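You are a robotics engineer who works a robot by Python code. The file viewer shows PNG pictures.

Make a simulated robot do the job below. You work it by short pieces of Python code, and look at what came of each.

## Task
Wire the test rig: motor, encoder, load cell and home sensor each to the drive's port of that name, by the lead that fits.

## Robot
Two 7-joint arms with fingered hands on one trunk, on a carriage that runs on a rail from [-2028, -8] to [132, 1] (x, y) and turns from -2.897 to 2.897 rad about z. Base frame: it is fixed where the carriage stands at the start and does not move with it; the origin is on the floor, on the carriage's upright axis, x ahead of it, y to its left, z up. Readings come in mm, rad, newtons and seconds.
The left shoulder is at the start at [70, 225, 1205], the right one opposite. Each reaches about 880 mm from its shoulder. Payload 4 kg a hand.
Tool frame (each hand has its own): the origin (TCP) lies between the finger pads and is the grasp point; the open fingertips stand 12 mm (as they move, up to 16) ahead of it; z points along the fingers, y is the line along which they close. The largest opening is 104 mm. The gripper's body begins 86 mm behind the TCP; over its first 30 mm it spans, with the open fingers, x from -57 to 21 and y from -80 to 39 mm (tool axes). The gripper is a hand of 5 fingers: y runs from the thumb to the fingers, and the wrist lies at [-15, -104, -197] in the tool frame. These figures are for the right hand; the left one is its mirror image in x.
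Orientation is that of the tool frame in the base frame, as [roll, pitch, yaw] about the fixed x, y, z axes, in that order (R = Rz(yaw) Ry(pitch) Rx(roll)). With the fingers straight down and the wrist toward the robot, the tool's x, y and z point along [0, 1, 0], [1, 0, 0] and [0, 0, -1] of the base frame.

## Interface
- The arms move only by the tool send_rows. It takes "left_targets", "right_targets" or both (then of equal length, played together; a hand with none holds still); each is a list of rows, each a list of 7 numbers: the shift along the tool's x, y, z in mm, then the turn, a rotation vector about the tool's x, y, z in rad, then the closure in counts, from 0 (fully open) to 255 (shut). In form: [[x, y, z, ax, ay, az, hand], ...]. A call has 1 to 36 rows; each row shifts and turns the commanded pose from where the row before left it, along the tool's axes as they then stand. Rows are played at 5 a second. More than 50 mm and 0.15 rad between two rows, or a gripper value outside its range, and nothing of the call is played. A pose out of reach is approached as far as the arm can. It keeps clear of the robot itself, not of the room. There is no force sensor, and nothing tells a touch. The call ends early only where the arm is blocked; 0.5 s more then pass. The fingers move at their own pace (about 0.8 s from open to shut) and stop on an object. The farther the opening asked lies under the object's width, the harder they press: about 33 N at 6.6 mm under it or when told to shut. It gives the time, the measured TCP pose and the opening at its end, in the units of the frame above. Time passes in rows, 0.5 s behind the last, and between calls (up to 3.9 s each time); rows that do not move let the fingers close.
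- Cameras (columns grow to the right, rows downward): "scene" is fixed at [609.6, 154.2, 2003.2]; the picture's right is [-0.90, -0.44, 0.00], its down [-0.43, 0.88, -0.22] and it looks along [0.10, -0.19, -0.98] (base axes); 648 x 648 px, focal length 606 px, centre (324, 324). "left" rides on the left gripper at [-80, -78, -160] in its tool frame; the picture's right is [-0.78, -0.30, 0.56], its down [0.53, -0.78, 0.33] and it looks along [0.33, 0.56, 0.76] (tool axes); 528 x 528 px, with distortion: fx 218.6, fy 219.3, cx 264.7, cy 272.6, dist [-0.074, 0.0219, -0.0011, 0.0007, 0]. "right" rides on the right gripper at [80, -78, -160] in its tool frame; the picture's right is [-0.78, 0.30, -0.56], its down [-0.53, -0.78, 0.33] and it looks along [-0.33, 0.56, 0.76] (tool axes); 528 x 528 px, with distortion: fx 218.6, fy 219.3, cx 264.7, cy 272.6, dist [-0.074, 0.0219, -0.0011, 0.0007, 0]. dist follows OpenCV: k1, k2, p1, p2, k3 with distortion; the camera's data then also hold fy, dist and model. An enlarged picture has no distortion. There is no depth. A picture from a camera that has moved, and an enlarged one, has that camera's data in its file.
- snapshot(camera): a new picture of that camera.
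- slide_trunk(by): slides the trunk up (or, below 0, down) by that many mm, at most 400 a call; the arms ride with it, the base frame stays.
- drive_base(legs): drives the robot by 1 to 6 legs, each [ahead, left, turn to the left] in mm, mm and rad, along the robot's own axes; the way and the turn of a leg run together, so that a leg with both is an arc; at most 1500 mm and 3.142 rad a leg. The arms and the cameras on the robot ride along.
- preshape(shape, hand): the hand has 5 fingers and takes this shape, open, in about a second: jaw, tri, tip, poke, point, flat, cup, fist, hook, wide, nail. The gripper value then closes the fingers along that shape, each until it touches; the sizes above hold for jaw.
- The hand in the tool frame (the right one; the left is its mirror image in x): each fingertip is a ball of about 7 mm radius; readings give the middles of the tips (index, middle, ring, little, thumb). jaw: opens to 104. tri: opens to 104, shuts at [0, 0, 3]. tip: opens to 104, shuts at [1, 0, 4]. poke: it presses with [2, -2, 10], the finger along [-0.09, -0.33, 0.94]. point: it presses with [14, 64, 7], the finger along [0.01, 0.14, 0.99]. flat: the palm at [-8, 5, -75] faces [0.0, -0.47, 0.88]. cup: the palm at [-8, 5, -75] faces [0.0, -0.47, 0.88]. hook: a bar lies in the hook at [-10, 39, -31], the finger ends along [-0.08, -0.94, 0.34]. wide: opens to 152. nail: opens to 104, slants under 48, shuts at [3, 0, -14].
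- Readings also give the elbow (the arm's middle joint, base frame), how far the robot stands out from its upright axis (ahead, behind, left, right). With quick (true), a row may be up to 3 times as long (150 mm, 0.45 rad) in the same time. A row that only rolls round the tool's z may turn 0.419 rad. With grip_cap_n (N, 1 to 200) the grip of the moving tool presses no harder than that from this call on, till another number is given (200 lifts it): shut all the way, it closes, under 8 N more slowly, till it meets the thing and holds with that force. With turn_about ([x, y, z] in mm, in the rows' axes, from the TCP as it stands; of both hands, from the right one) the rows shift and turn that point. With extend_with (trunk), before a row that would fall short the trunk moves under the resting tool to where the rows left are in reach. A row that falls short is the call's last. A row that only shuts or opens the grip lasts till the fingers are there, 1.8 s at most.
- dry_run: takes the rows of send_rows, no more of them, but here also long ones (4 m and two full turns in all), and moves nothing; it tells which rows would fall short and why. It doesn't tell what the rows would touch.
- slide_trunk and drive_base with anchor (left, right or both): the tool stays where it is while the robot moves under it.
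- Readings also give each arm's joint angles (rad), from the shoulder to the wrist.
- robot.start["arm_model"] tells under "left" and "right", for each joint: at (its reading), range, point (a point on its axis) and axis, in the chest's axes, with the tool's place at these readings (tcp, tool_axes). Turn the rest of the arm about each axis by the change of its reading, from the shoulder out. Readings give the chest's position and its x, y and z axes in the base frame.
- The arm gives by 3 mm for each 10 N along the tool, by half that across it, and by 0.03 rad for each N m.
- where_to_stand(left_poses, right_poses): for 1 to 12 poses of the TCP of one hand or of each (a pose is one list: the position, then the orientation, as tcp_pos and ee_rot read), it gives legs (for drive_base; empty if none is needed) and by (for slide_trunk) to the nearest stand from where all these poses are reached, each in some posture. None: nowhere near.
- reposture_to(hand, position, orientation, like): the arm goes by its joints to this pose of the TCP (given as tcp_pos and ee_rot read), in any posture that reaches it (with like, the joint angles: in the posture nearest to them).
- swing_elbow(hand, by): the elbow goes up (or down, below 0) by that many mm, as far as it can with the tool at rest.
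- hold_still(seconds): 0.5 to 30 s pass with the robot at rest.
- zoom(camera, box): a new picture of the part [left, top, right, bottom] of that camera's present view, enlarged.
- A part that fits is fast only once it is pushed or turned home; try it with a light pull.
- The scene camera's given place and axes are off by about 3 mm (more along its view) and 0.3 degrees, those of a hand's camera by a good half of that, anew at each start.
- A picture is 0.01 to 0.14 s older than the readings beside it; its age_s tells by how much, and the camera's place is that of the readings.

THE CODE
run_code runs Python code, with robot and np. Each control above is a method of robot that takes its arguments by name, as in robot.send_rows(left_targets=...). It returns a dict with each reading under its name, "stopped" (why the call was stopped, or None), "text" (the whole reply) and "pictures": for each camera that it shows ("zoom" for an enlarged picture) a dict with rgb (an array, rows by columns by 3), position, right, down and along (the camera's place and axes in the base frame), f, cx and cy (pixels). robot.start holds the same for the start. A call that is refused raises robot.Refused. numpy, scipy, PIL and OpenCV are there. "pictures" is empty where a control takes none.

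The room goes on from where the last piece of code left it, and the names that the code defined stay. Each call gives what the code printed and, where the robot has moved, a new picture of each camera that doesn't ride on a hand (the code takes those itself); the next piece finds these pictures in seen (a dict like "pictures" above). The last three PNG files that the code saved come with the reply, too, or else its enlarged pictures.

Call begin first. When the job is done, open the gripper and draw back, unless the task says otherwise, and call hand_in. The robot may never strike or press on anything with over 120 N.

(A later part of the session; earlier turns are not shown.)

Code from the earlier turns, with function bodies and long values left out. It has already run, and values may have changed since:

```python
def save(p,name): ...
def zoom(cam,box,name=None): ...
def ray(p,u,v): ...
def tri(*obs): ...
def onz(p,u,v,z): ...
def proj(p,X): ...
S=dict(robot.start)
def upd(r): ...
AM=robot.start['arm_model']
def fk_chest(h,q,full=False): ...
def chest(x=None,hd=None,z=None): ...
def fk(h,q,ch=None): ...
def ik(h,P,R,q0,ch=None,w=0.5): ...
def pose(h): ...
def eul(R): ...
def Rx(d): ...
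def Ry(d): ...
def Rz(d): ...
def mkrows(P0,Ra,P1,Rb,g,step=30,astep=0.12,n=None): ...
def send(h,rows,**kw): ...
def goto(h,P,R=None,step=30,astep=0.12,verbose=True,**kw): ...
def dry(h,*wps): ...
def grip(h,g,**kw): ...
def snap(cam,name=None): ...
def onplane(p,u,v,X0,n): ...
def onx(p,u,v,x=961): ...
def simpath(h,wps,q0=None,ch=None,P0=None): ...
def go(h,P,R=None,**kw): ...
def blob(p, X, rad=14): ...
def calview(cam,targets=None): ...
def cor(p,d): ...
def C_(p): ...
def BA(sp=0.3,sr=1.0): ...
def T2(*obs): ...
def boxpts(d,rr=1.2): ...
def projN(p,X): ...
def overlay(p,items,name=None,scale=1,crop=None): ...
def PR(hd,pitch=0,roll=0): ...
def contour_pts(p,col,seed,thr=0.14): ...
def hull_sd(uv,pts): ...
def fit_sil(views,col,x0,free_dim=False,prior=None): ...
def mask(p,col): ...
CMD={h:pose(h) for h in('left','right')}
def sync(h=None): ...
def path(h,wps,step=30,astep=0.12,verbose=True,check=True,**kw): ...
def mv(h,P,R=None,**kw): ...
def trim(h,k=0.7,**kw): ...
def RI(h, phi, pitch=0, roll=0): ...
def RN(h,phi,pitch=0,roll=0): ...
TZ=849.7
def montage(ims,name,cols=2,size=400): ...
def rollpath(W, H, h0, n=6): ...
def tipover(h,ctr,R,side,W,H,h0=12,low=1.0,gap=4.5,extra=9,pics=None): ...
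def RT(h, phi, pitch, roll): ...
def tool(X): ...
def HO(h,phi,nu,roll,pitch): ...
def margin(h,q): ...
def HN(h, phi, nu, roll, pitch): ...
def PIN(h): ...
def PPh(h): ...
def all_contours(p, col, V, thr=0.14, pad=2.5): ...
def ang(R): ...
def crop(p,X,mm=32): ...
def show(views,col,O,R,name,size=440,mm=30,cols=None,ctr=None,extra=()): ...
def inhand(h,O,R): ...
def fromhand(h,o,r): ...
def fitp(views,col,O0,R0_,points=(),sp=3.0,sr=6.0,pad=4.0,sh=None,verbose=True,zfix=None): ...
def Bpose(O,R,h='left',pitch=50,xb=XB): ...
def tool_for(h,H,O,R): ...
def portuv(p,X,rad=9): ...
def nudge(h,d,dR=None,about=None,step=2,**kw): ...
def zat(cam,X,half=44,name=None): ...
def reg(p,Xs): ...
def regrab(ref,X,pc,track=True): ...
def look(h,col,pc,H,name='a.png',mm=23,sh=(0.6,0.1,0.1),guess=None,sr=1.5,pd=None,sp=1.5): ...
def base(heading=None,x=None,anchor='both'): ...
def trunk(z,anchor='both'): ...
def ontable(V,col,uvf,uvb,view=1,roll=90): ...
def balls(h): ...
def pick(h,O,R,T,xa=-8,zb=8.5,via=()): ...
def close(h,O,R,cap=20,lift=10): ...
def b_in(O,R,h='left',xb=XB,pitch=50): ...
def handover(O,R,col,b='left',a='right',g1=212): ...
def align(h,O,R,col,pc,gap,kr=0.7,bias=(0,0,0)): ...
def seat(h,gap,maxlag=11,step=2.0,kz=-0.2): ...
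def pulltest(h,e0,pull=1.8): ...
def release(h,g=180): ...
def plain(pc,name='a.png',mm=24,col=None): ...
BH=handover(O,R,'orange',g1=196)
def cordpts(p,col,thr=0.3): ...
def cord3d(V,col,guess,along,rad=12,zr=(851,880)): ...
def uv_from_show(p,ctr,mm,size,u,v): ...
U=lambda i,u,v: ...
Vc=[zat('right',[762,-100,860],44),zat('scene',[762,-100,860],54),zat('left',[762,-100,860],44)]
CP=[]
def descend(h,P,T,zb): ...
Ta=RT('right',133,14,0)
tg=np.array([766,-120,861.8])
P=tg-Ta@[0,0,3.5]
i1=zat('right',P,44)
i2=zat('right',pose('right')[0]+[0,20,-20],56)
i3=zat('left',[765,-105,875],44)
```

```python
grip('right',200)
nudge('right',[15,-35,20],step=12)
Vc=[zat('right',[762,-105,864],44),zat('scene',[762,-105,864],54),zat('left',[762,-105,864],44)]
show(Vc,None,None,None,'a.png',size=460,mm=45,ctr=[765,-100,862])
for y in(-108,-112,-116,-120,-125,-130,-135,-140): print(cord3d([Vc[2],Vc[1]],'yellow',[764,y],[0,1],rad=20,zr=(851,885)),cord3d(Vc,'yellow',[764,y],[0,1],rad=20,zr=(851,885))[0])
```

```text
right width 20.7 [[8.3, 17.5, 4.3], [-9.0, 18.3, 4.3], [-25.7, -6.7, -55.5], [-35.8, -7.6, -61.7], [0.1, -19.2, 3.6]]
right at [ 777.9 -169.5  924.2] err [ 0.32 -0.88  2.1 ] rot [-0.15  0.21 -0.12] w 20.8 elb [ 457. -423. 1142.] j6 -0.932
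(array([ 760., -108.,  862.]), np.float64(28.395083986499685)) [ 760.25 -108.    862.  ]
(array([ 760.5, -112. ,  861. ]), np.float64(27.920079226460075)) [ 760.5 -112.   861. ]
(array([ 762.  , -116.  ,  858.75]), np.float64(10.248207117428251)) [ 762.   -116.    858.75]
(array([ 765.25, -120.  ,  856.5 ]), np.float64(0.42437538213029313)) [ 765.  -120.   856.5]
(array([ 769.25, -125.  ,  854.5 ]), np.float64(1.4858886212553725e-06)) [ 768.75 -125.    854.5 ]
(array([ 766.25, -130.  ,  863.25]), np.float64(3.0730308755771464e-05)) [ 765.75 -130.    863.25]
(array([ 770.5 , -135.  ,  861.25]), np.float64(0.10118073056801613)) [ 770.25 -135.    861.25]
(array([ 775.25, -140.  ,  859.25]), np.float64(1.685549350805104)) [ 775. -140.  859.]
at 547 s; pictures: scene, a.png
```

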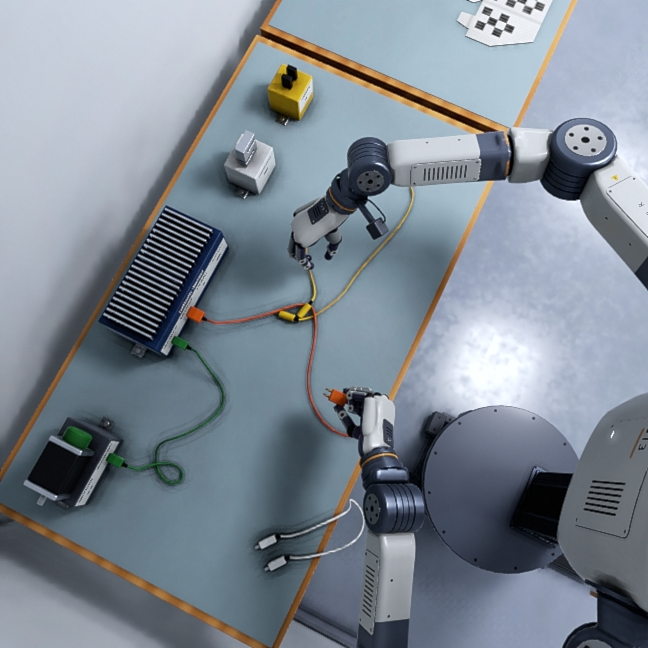

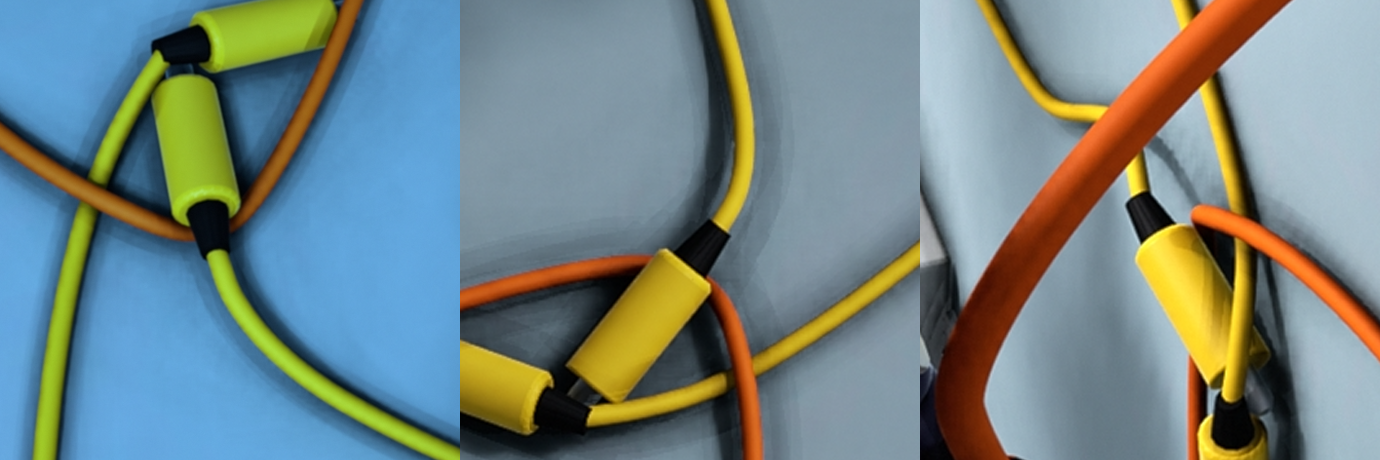

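```python
U=lambda i,u,v:(Vc[i],*uv_from_show(Vc[i],[765,-100,862],45,460,u-460*i,v))
be,e=T2(U(0,215,252),U(1,722,224),U(2,1137,196));print('boot end',be,e)
bs,e=T2(U(0,206,207),U(1,688,270),U(2,1160,238));print('shoulder',bs,e)
tp,e=T2(U(1,578,412),U(2,1263,408));print('tip',tp,e)
d=(tp-be)/np.linalg.norm(tp-be);print(np.linalg.norm(tp-be),d)
hd=np.degrees(np.arctan2(d[1],d[0]));pt=np.degrees(np.arcsin(d[2]))
O,R,V2=fitp(Vc,'yellow',be+d*40.2,PR(hd,pt),points=[(0,[-40.2,0,0],U(0,215,252)[1:]),(1,[-40.2,0,0],U(1,722,224)[1:]),(2,[-40.2,0,0],U(2,1137,196)[1:])],sr=[0.01,3,3],pad=2)
show(V2,'yellow',O,R,'a.png',mm=36)
```

```text
boot end [ 759.74 -103.97  863.46] [0.38 0.48 0.54]
shoulder [761.8  -93.69 862.11] [0.69 1.12 1.  ]
tip [769.63 -58.15 855.31] [0.89 0.89]
47.57636565828746 [ 0.21  0.96 -0.17]
plug [768.94 -65.46 856.99] hd,pitch,roll [76.81 -9.27 -0.17] d [ 0.84 -0.2   0.42  0.   -0.59 -0.99] shifts [ 0.17 -0.29 -0.25  0.34  0.11 -0.55] sd [0.54 0.5  0.74 0.01 0.42 0.29]
at 547 s; pictures: a.png
```

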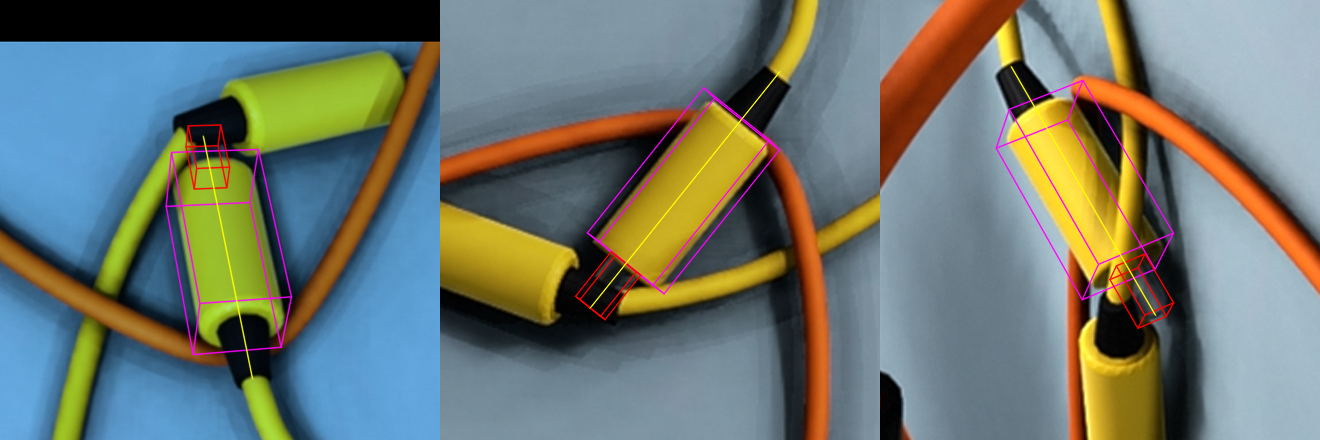

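```python
import inspect
from PIL import Image
p=robot.snapshot(camera='scene')['pictures']['scene']
Image.fromarray(p['rgb']).resize((1296,1296),Image.LANCZOS).save('s.png')
```

```text
at 547 s; pictures: s.png
```

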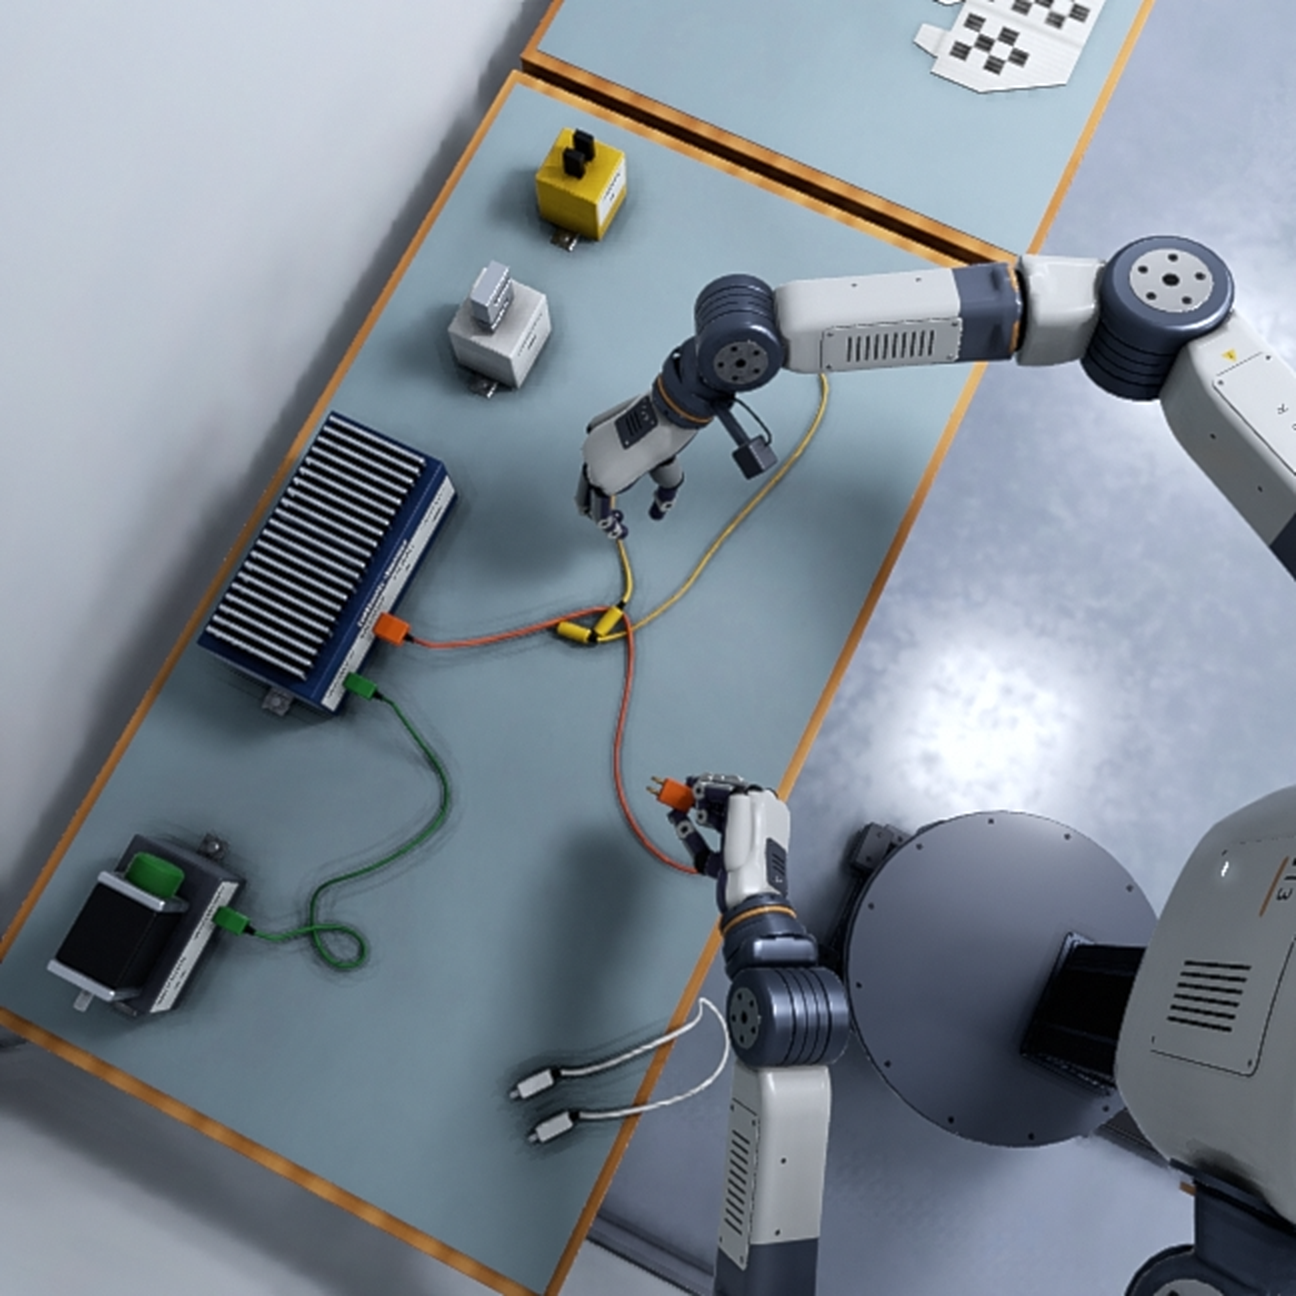

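```python
X=np.array([770,-75,860.])
V=[zat('scene',X,54),zat('right',X,60),zat('left',X,60)]
show(V,'yellow',O,R,'a.png',size=620,mm=60,ctr=X)
print(O,ang(R),pose('right'),pose('left'))
print(S['right_joint angles'],S['left_joint angles'])
```

```text
[768.94 -65.46 856.99] [76.81 -9.27 -0.17] (array([ 777.9, -169.5,  924.2]), array([[-0.66,  0.73, -0.17],
       [ 0.71,  0.68,  0.17],
       [ 0.24, -0.  , -0.97]])) (array([620.7,  51.8, 950.3]), array([[ 0.61, -0.1 ,  0.79],
       [-0.05, -0.99, -0.09],
       [ 0.79,  0.02, -0.61]]))
[1.288, 0.682, -1.391, 1.201, 1.791, -0.932, -0.316] [0.712, 0.822, -1.073, 2.224, -2.564, 0.747, 2.52]
at 547 s; pictures: a.png
```

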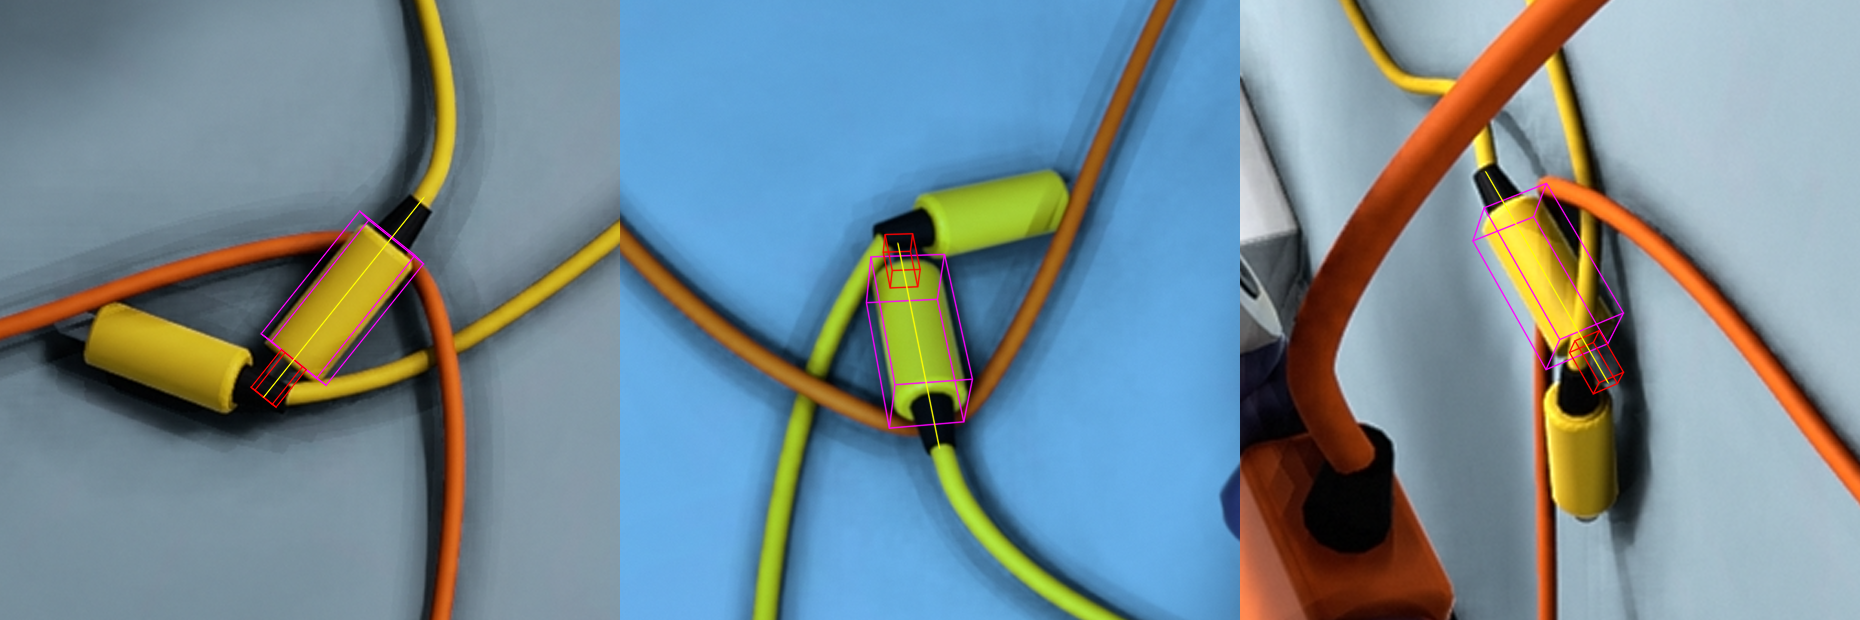

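```python
print(np.array(AM['right']['range']))
bt=O+R@[-35,0,0];print('boot',bt,bt[2]-TZ)
for pit in(14,0,-15):
  T=RT('right',76.8,pit,0);P=bt-T@PPh('right')
  for lay,hd in(((800,-300),30),((800,-300),10),((760,-330),20),((720,-330),0),((800,-400),10)):
    T2_=RT('right',hd,pit,0);P2=np.r_[lay,862]
    s=simpath('right',[(P+[0,0,40],T),(P,T),(P+[0,-20,40],T),(P2+[0,0,40],T2_),(P2,T2_)])
    print(pit,lay,hd,s['err'],s['elb'].round(),margin('right',s['q']))
print('natural')
for lay,hd in(((800,-300),30),((800,-300),10),((760,-330),20),((800,-400),10),((765,-87),77),((780,-52),10)):
  for pit in (35,50):
    Pb,Tb=Bpose(np.r_[lay,857],PR(hd),'right',pit,0)
    s=simpath('right',[(np.r_[800,-250,1000],HN('right',-45,0,0,20)),(Pb+[0,0,60],Tb),(Pb,Tb)])
    print(lay,hd,pit,s['err'],s['elb'].round(),s['q'].round(2),margin('right',s['q']))
```

```text
[[-1.15  2.97]
 [-0.4   2.57]
 [-2.57  2.57]
 [ 0.03  2.51]
 [-2.86  2.86]
 [-2.01  2.01]
 [-3.    3.  ]]
boot [761.06 -99.09 862.63] 12.93069987321212
14 (800, -300) 30 0.0 [ 437. -427. 1099.] [1.85 1.1  1.21 1.11 2.31 0.63 1.07]
14 (800, -300) 10 0.0 [ 460. -390. 1091.] [1.84 0.97 1.25 1.23 2.32 0.4  0.83]
14 (760, -330) 20 0.0 [ 417. -449. 1098.] [1.89 1.18 1.23 0.99 2.31 0.5  0.9 ]
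14 (720, -330) 0 0.0 [ 420. -438. 1085.] [1.93 1.14 1.28 0.95 2.29 0.21 0.61]
14 (800, -400) 10 0.0 [ 432. -436. 1104.] [1.84 1.13 1.26 1.2  2.28 0.56 0.95]
0 (800, -300) 30 0.0 [ 472. -390. 1120.] [1.73 0.97 1.09 1.17 2.17 0.51 1.23]
0 (800, -300) 10 0.0 [ 490. -351. 1115.] [1.72 0.84 1.14 0.97 2.14 0.34 1.03]
0 (760, -330) 20 0.0 [ 452. -418. 1118.] [1.76 1.07 1.11 1.18 2.15 0.38 1.07]
0 (720, -330) 0 0.0 [ 451. -415. 1107.] [1.8  1.06 1.18 1.15 2.09 0.15 0.77]
0 (800, -400) 10 0.0 [ 468. -397. 1123.] [1.72 0.99 1.13 0.93 2.12 0.47 1.16]
-15 (800, -300) 30 0.0 [ 501. -333. 1129.] [1.66 0.79 1.01 0.87 2.08 0.4  1.45]
-15 (800, -300) 10 0.0 [ 516. -271. 1128.] [1.66 0.6  1.06 0.48 2.04 0.32 1.34]
-15 (760, -330) 20 0.0 [ 485. -370. 1127.] [1.69 0.9  1.04 1.02 2.05 0.27 1.29]
-15 (720, -330) 0 0.0 [ 481. -375. 1122.] [1.71 0.92 1.08 1.03 1.94 0.09 0.99]
-15 (800, -400) 10 0.0 [ 507. -315. 1131.] [1.66 0.73 1.05 0.44 2.03 0.43 1.47]
natural
(800, -300) 30 35 0.0 [ 452. -407. 1099.] [ 1.13  0.62 -1.13  0.62  2.1  -1.39 -2.53] [1.84 1.02 1.43 0.58 0.76 0.62 0.47]
(800, -300) 30 50 0.0 [ 417. -434. 1073.] [ 0.97  0.71 -1.    0.77  2.22 -1.26 -2.74] [1.99 1.12 1.57 0.73 0.64 0.75 0.26]
(800, -300) 10 35 0.0 [ 405. -458. 1092.] [ 1.02  0.81 -1.14  1.04  2.06 -0.97 -2.11] [1.95 1.21 1.42 1.01 0.8  1.04 0.89]
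(800, -300) 10 50 0.0 [ 368. -476. 1070.] [ 0.85  0.88 -1.02  1.18  2.18 -0.76 -2.38] [2.   1.28 1.55 1.15 0.69 1.25 0.62]
(760, -330) 20 35 0.0 [ 387. -476. 1099.] [ 1.    0.89 -1.14  1.04  2.16 -1.14 -2.32] [1.96 1.29 1.43 1.01 0.71 0.87 0.69]
(760, -330) 20 50 0.0 [ 351. -491. 1079.] [ 0.82  0.95 -1.    1.14  2.3  -0.98 -2.6 ] [1.97 1.36 1.57 1.11 0.56 1.03 0.41]
(800, -400) 10 35 0.0 [ 411. -455. 1099.] [ 1.05  0.8  -1.08  0.71  2.14 -1.19 -2.37] [1.91 1.2  1.49 0.67 0.72 0.81 0.63]
(800, -400) 10 50 0.0 [ 370. -478. 1077.] [ 0.87  0.89 -0.95  0.89  2.29 -1.01 -2.61] [2.02 1.29 1.62 0.85 0.57 1.   0.39]
(765, -87) 77 35 12.8 [ 515. -229. 1113.] [ 1.23  0.06 -0.89  0.22  1.57 -1.81 -2.98] [1.74 0.46 1.68 0.18 1.29 0.2  0.02]
(765, -87) 77 50 21.7 [ 492. -272. 1066.] [ 1.07  0.18 -0.64  0.48  1.57 -1.8  -2.98] [1.9  0.58 1.92 0.45 1.29 0.21 0.02]
(780, -52) 10 35 0.0 [ 465. -384. 1093.] [ 1.14  0.55 -1.44  1.34  1.64 -0.6  -1.4 ] [1.82 0.95 1.12 1.17 1.22 1.41 1.6 ]
(780, -52) 10 50 0.0 [ 461. -405. 1116.] [ 1.23  0.62 -1.72  1.47  1.47 -0.18 -1.27] [1.73 1.02 0.85 1.04 1.39 1.83 1.73]
at 547 s; pictures: none, as the robot has not moved
```

```python
sync('right')
nudge('right',[0,0,25],step=15)
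upd(robot.preshape(shape='tip',hand='right'));sync('right')
grip('right',205,grip_cap_n=200)
T=RT('right',76.8,4,0);bt=O+R@[-35,0,0];tg=bt-[0,0,1.2];P=tg-T@PPh('right')
path('right',[(P+[0,0,60],T),(P+[0,0,22],T,8)]);trim('right')
print(balls('right'),tg)
V=[zat('scene',bt,54),zat('right',bt,50),zat('left',bt,44)]
O1_,R1_,V2=fitp(V,'yellow',O,R,sp=1.0,sr=2)
show(V2,'yellow',O1_,R1_,'a.png',size=600,mm=45,ctr=bt)
```

```text
right at [ 776.9 -169.3  946.6] err [-1.   0.2 -2.6] rot [-0.08  0.08  0.03] w 20.8 elb [ 454. -427. 1155.] j6 -0.956
right width 17.8 [[0.2, 16.1, 3.7], [-8.7, -2.9, -46.8], [-24.1, -6.9, -55.5], [-35.8, -7.6, -61.7], [0.2, -17.0, 2.9]]
right at [ 759.4 -101.1  888.3] err [-1.38 -0.82  1.65] rot [ 0.2  -0.43  0.24] w 19.1 elb [ 486. -372. 1146.] j6 -1.204
right at [ 762.8 -100.8  886.4] err [ 2.02 -0.52 -0.25] rot [0.   0.21 0.05] w 19.1 elb [ 489. -372. 1146.] j6 -1.204
[[ 779.39 -104.9   882.31]
 [ 745.11  -96.04  883.4 ]] [761.06 -99.09 861.43]
plug [769.6  -64.4  856.61] hd,pitch,roll [77.6  -7.99 -0.03] d [ 0.66  1.05 -0.38  0.02 -1.28  0.78] shifts [ 0.32  0.26  0.47 -0.31  0.71  0.91] sd [0.48 0.47 0.58 2.   0.58 0.46]
at 556 s; pictures: scene, a.png
```

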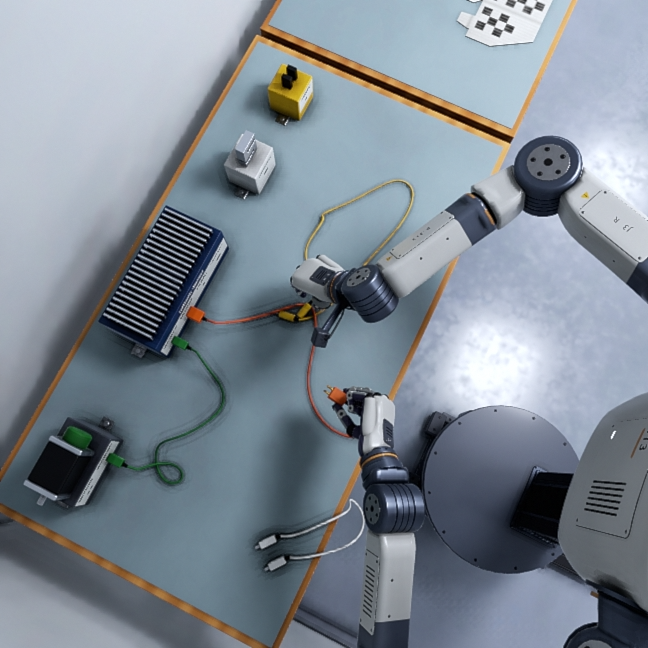

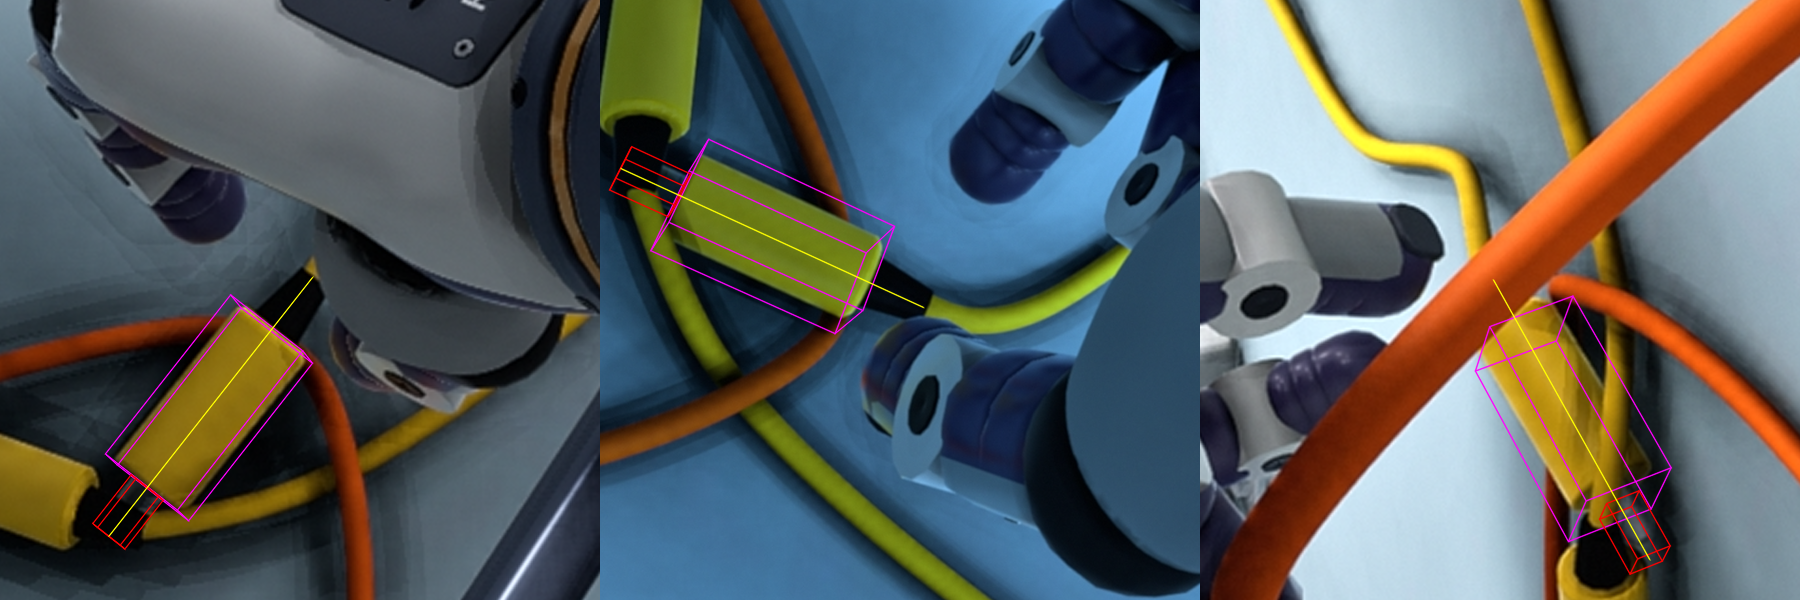

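```python
O,R=O1_,R1_
bt=O+R@[-36,0,0];print(bt,bt[2]-TZ)
b=balls('right').mean(0);d=bt-b;d[2]=0
nudge('right',d+[0,0,-12],step=4)
for i in range(4):
    b=balls('right').mean(0);e=bt+[0,0,-0.8]-b;print('e',e,'heights',balls('right')[:,2]-TZ)
    if np.abs(e).max()<0.7: break
    nudge('right',0.8*e,step=1.5,verbose=False)
grip('right',255,grip_cap_n=15);send('right',[[0,0,0,0,0,0,255]]*2);print(S['right_width'])
nudge('right',-R[:,0]*8+[0,0,2],step=2)
X=balls('right').mean(0)+R[:,0]*15
V=[zat('scene',X,54),zat('right',X,50),zat('left',X,44)]
show(V,'yellow',None,None,'a.png',size=600,mm=45,ctr=X)
```

```text
[761.95 -99.22 861.62] 11.918043877192304
right at [ 764.1 -100.2  873.8] err [ 3.62 -1.17 -0.85] rot [0.   0.21 0.16] w 19.1 elb [ 489. -367. 1144.] j6 -1.182
e [-1.6   0.65 -9.44] heights [20.01 21.1 ]
e [ 2.6  -1.15 -3.34] heights [13.91 15.  ]
e [ 0.   -0.65 -0.74] heights [11.31 12.4 ]
e [-1.1   0.55 -0.54] heights [11.11 12.2 ]
right width 0.0 [[1.0, 5.2, 3.7], [-8.9, -3.4, -50.7], [-25.5, -7.3, -58.0], [-36.0, -8.3, -64.4], [-0.2, -8.7, 3.9]]
0.0
right at [ 760.3 -105.8  866.7] err [1.59 1.45 0.18] rot [0.   0.21 0.16] w 0.0 elb [ 485. -373. 1140.] j6 -1.168
at 565 s; pictures: scene, a.png
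```

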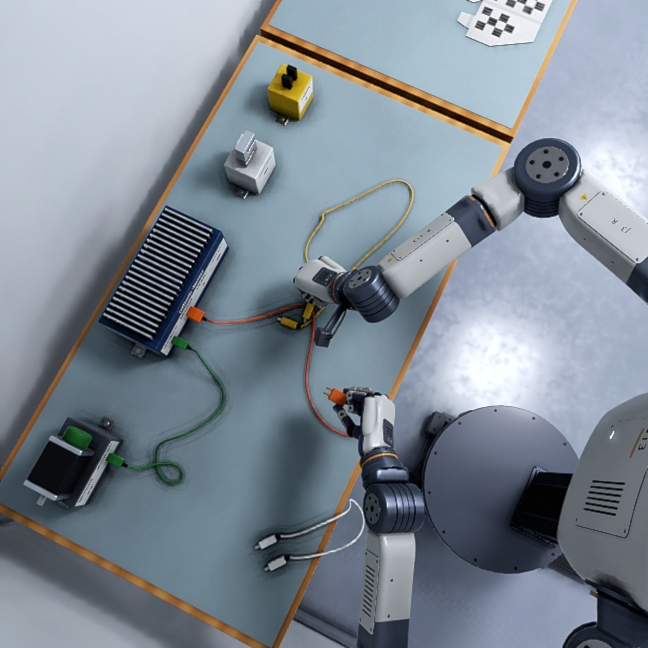

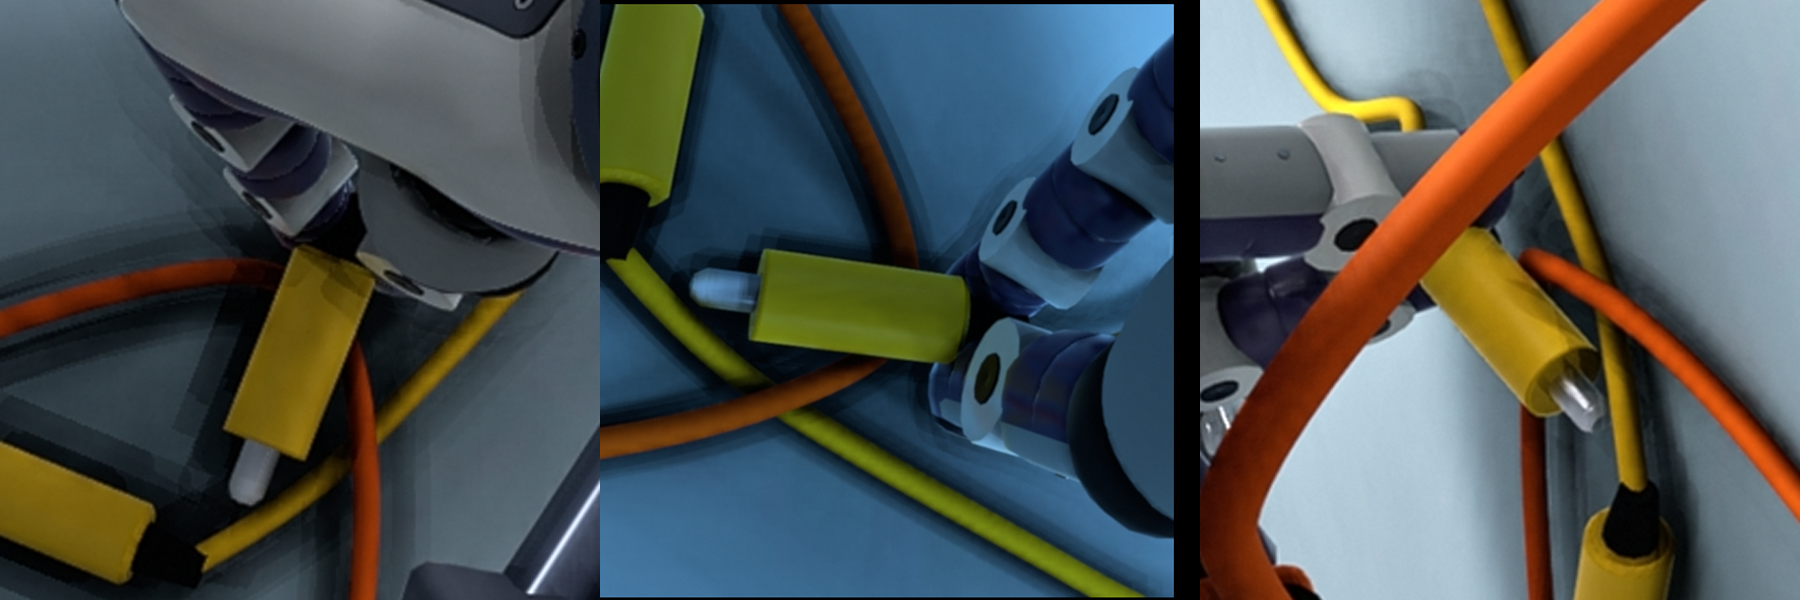

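```python
nudge('right',[0,0,14],step=2.5)
X=balls('right').mean(0)+R[:,0]*10-[0,0,6]
V=[zat('scene',X,54),zat('right',X,50),zat('left',X,44)]
show(V,'yellow',None,None,'a.png',size=600,mm=45,ctr=X);print(S['right_width'])
```

```text
right at [ 760.1 -106.   880. ] err [ 1.39  1.25 -0.52] rot [-0.02  0.1   0.04] w 0.0 elb [ 485. -374. 1145.] j6 -1.192
0.0
at 566 s; pictures: scene, a.png
```

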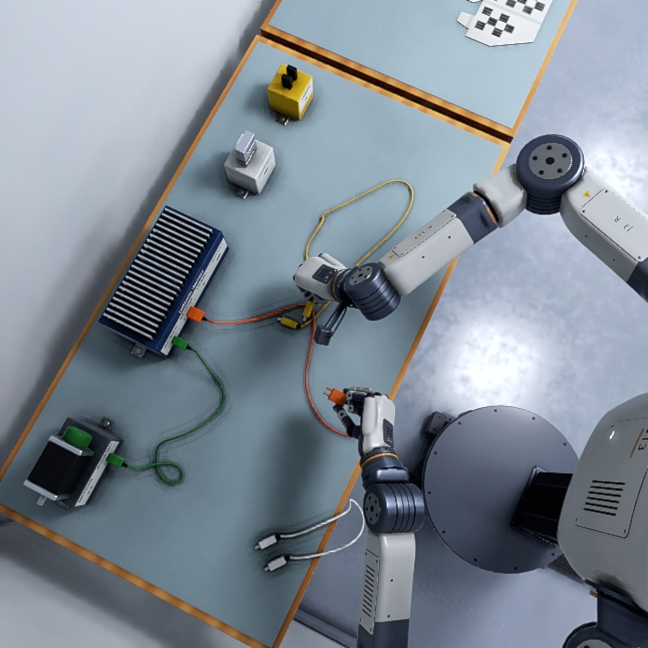

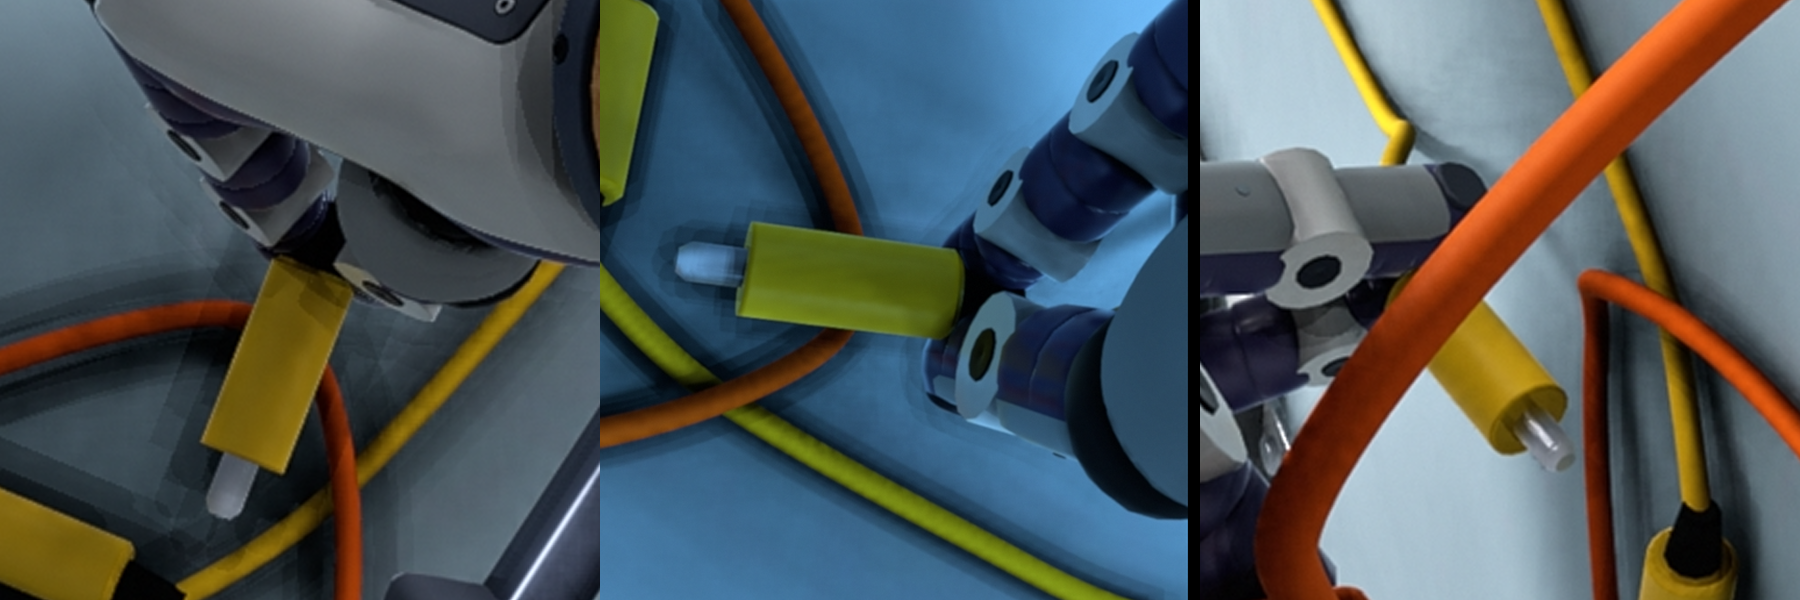

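```python
z=CMD['right'][0][2]
path('right',[([790,-135,z+3],RT('right',65,4,0),8),([828,-200,z],RT('right',42,4,0),12),([835,-270,z],RT('right',20,4,0),12)],astep=0.07)
X=balls('right').mean(0)+np.array([12,4,-4])
V=[zat('scene',X,54),zat('right',X,50),zat('left',X,44)]
show(V,'yellow',None,None,'a.png',size=600,mm=45,ctr=X);print(S['right_width'])
```

```text
right at [ 836.8 -269.4  879.2] err [ 1.8   0.6  -1.32] rot [ 0.2   0.06 -0.28] w 0.0 elb [ 502. -339. 1141.] j6 -1.499
0.0
at 570 s; pictures: scene, a.png
```

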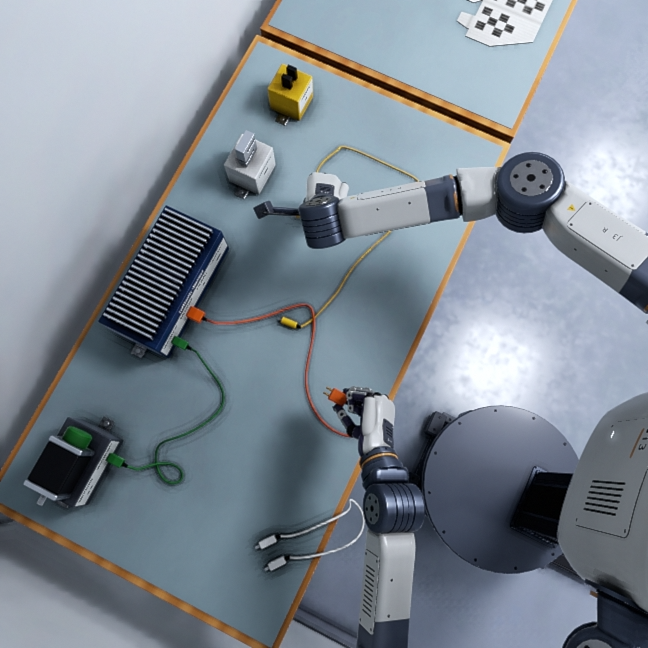

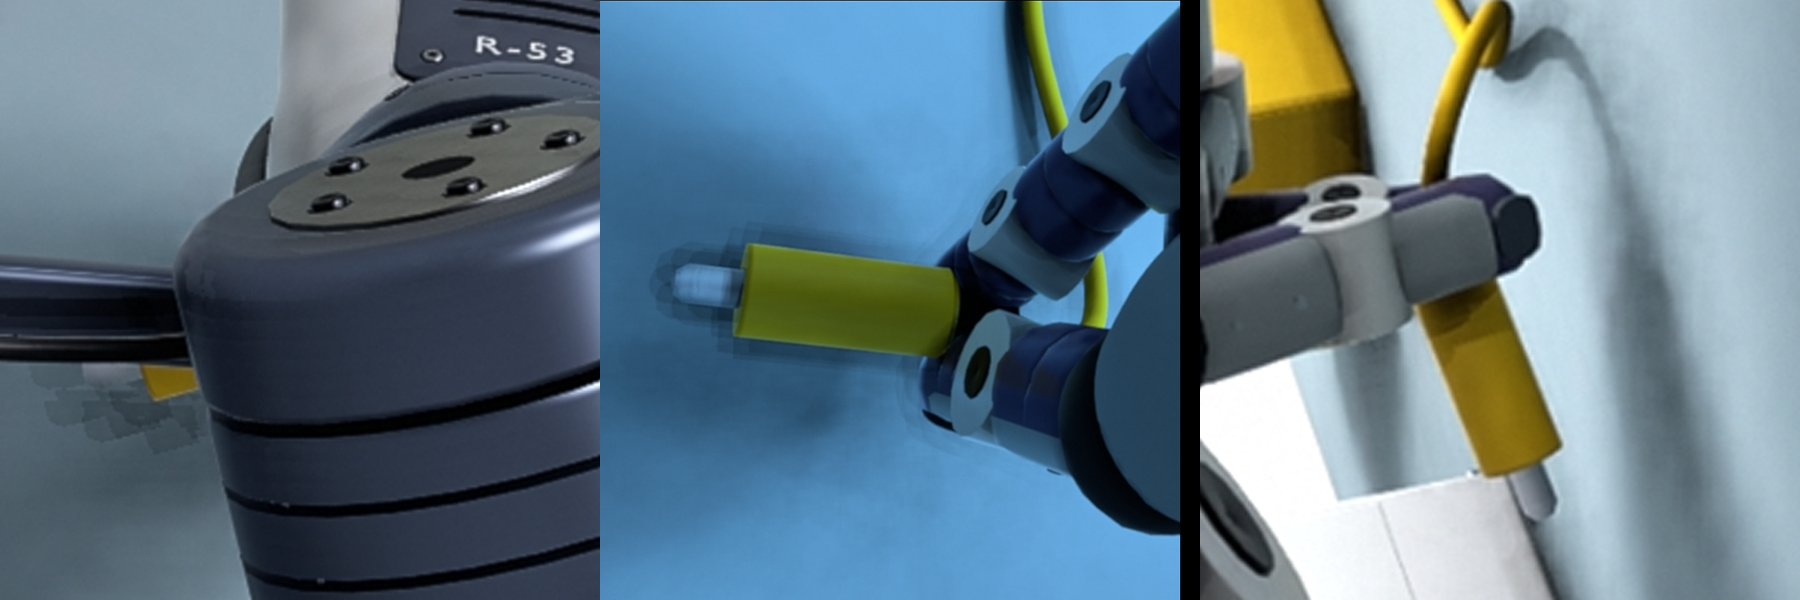

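```python
b=balls('right').mean(0);nudge('right',[0,0,TZ+13-b[2]],step=3)
b=balls('right').mean(0);print(balls('right')[:,2]-TZ);nudge('right',[0,0,(TZ+9.5-b[2])*0.8],step=1)
print(balls('right')[:,2]-TZ)
grip('right',190,grip_cap_n=200)
P,T=CMD['right']
path('right',[(P+[0,0,25],T,6),(P+[-10,0,100],T,25),([790,-230,1020],RT('right',90,0,0),30)])
p=snap('right');p2=snap('scene')
montage([p['rgb'],p2['rgb']],'a.png',2,800)
```

```text
right at [ 834.9 -269.4  867.5] err [-0.1   0.6  -0.57] rot [ 0.09  0.02 -0.28] w 0.0 elb [ 501. -333. 1134.] j6 -1.48
[14.03 13.46]
right at [ 835.8 -270.6  865.4] err [ 0.8  -0.6   0.72] rot [ 0.09  0.02 -0.28] w 0.0 elb [ 500. -333. 1135.] j6 -1.477
[11.93 11.36]
right width 26.8 [[0.5, 20.4, 3.7], [-9.1, -3.5, -47.8], [-24.8, -7.1, -55.1], [-36.3, -7.7, -63.7], [-0.2, -21.3, 2.8]]
right at [ 791.4 -228.6 1018.4] err [ 1.4  1.4 -1.6] rot [-0.   -0.15 -0.1 ] w 27.0 elb [ 443. -452. 1208.] j6 -1.154
at 578 s; pictures: scene, a.png
```

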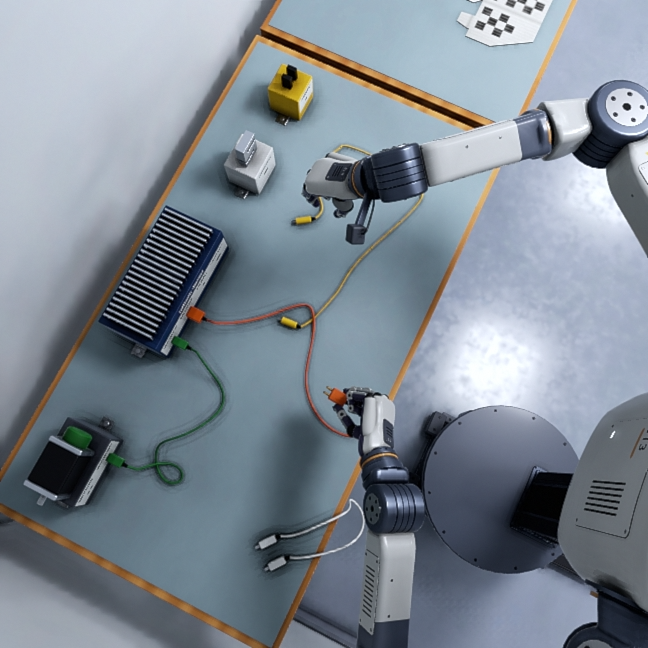

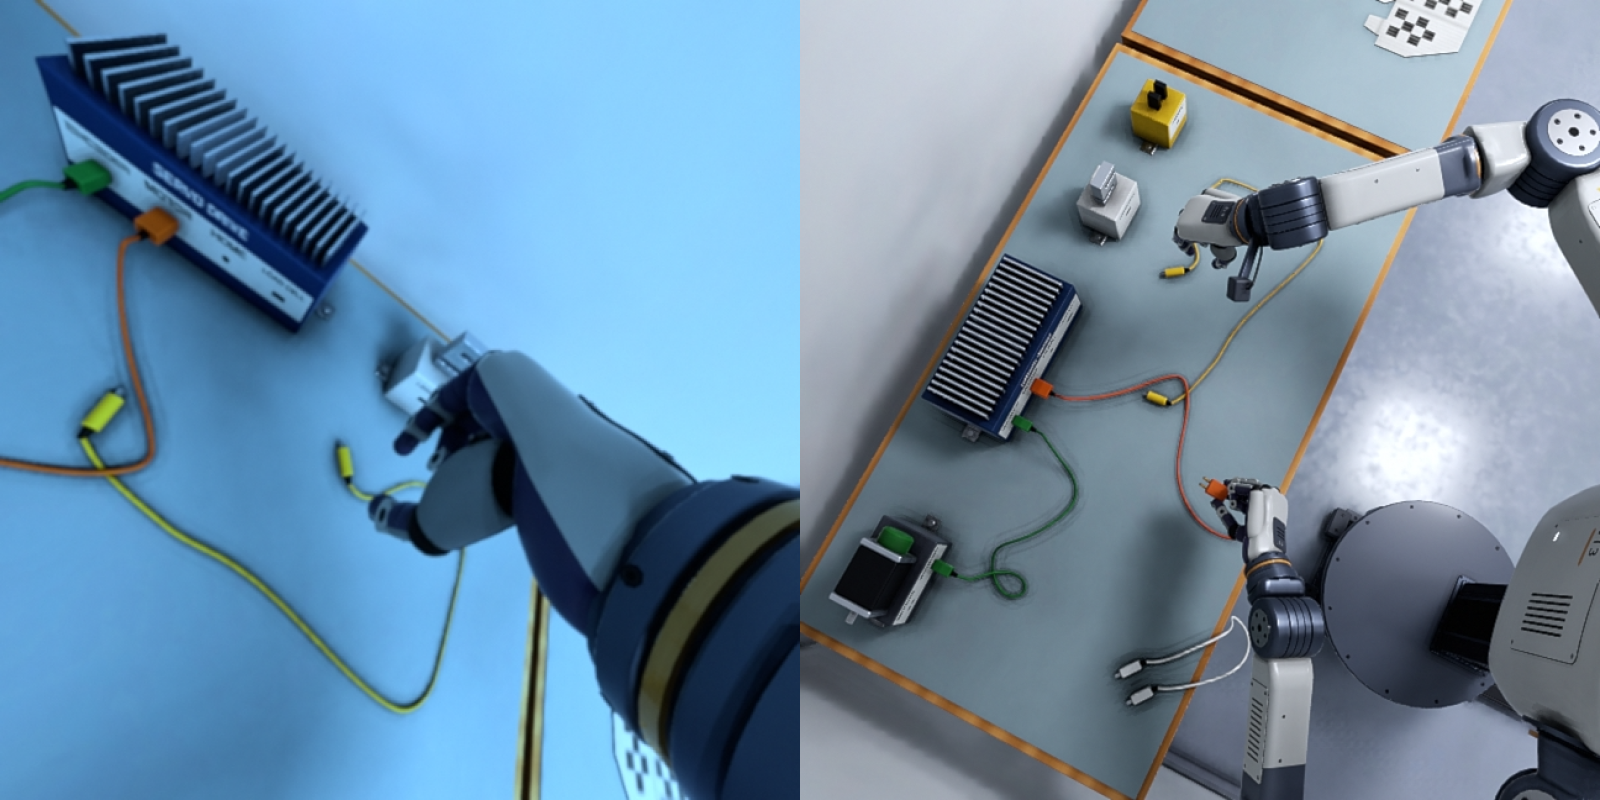

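```python
sync('left');P,T=CMD['left'];print(fromhand('left',*BH)[0],ang(fromhand('left',*BH)[1]))
for tgt in([640,20,1150],[640,0,1300],[660,0,1400],[620,-40,1350]):
    s=simpath('left',[(np.array(tgt,float),T)]);print(tgt,s,margin('left',s['q']))
path('left',[([650,10,1150],T,25)])
p=snap('right');p2=snap('scene')
montage([p['rgb'],p2['rgb']],'a.png',2,800)
```

```text
[645.39  50.39 949.5 ] [-5.05  3.02 -0.14]
[640, 20, 1150] {'err': np.float64(0.0), 'elb_ymax': 456, 'elb_zmin': 1054, 'wr_ymax': 165, 'elb': array([ 457.15,  418.07, 1127.04]), 'q': array([ 1.21,  0.64, -0.93,  2.21, -2.14,  1.15,  2.6 ])} [1.76 1.05 1.63 0.3  0.72 0.85 0.41]
[640, 0, 1300] {'err': np.float64(0.0), 'elb_ymax': 456, 'elb_zmin': 1057, 'wr_ymax': 164, 'elb': array([ 499.2 ,  368.16, 1226.93]), 'q': array([ 1.56,  0.47, -0.83,  1.98, -1.89,  1.37,  2.6 ])} [1.4  0.87 1.74 0.53 0.97 0.64 0.4 ]
[660, 0, 1400] {'err': np.float64(0.0), 'elb_ymax': 458, 'elb_zmin': 1057, 'wr_ymax': 166, 'elb': array([ 501.44,  337.54, 1295.73]), 'q': array([ 1.78,  0.37, -0.79,  1.67, -1.77,  1.44,  2.48])} [1.19 0.77 1.77 0.84 1.1  0.57 0.52]
[620, -40, 1350] {'err': np.float64(0.0), 'elb_ymax': 453, 'elb_zmin': 1053, 'wr_ymax': 160, 'elb': array([ 513.11,  319.15, 1268.28]), 'q': array([ 1.69,  0.32, -0.81,  1.88, -1.9 ,  1.46,  2.66])} [1.28 0.72 1.76 0.64 0.97 0.55 0.34]
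left at [ 650.3    9.8 1151.3] err [ 0.3 -0.2  1.3] rot [-0.   -0.    0.11] w 17.8 elb [ 463.  406. 1126.] j6 1.154
at 580 s; pictures: scene, a.png
```

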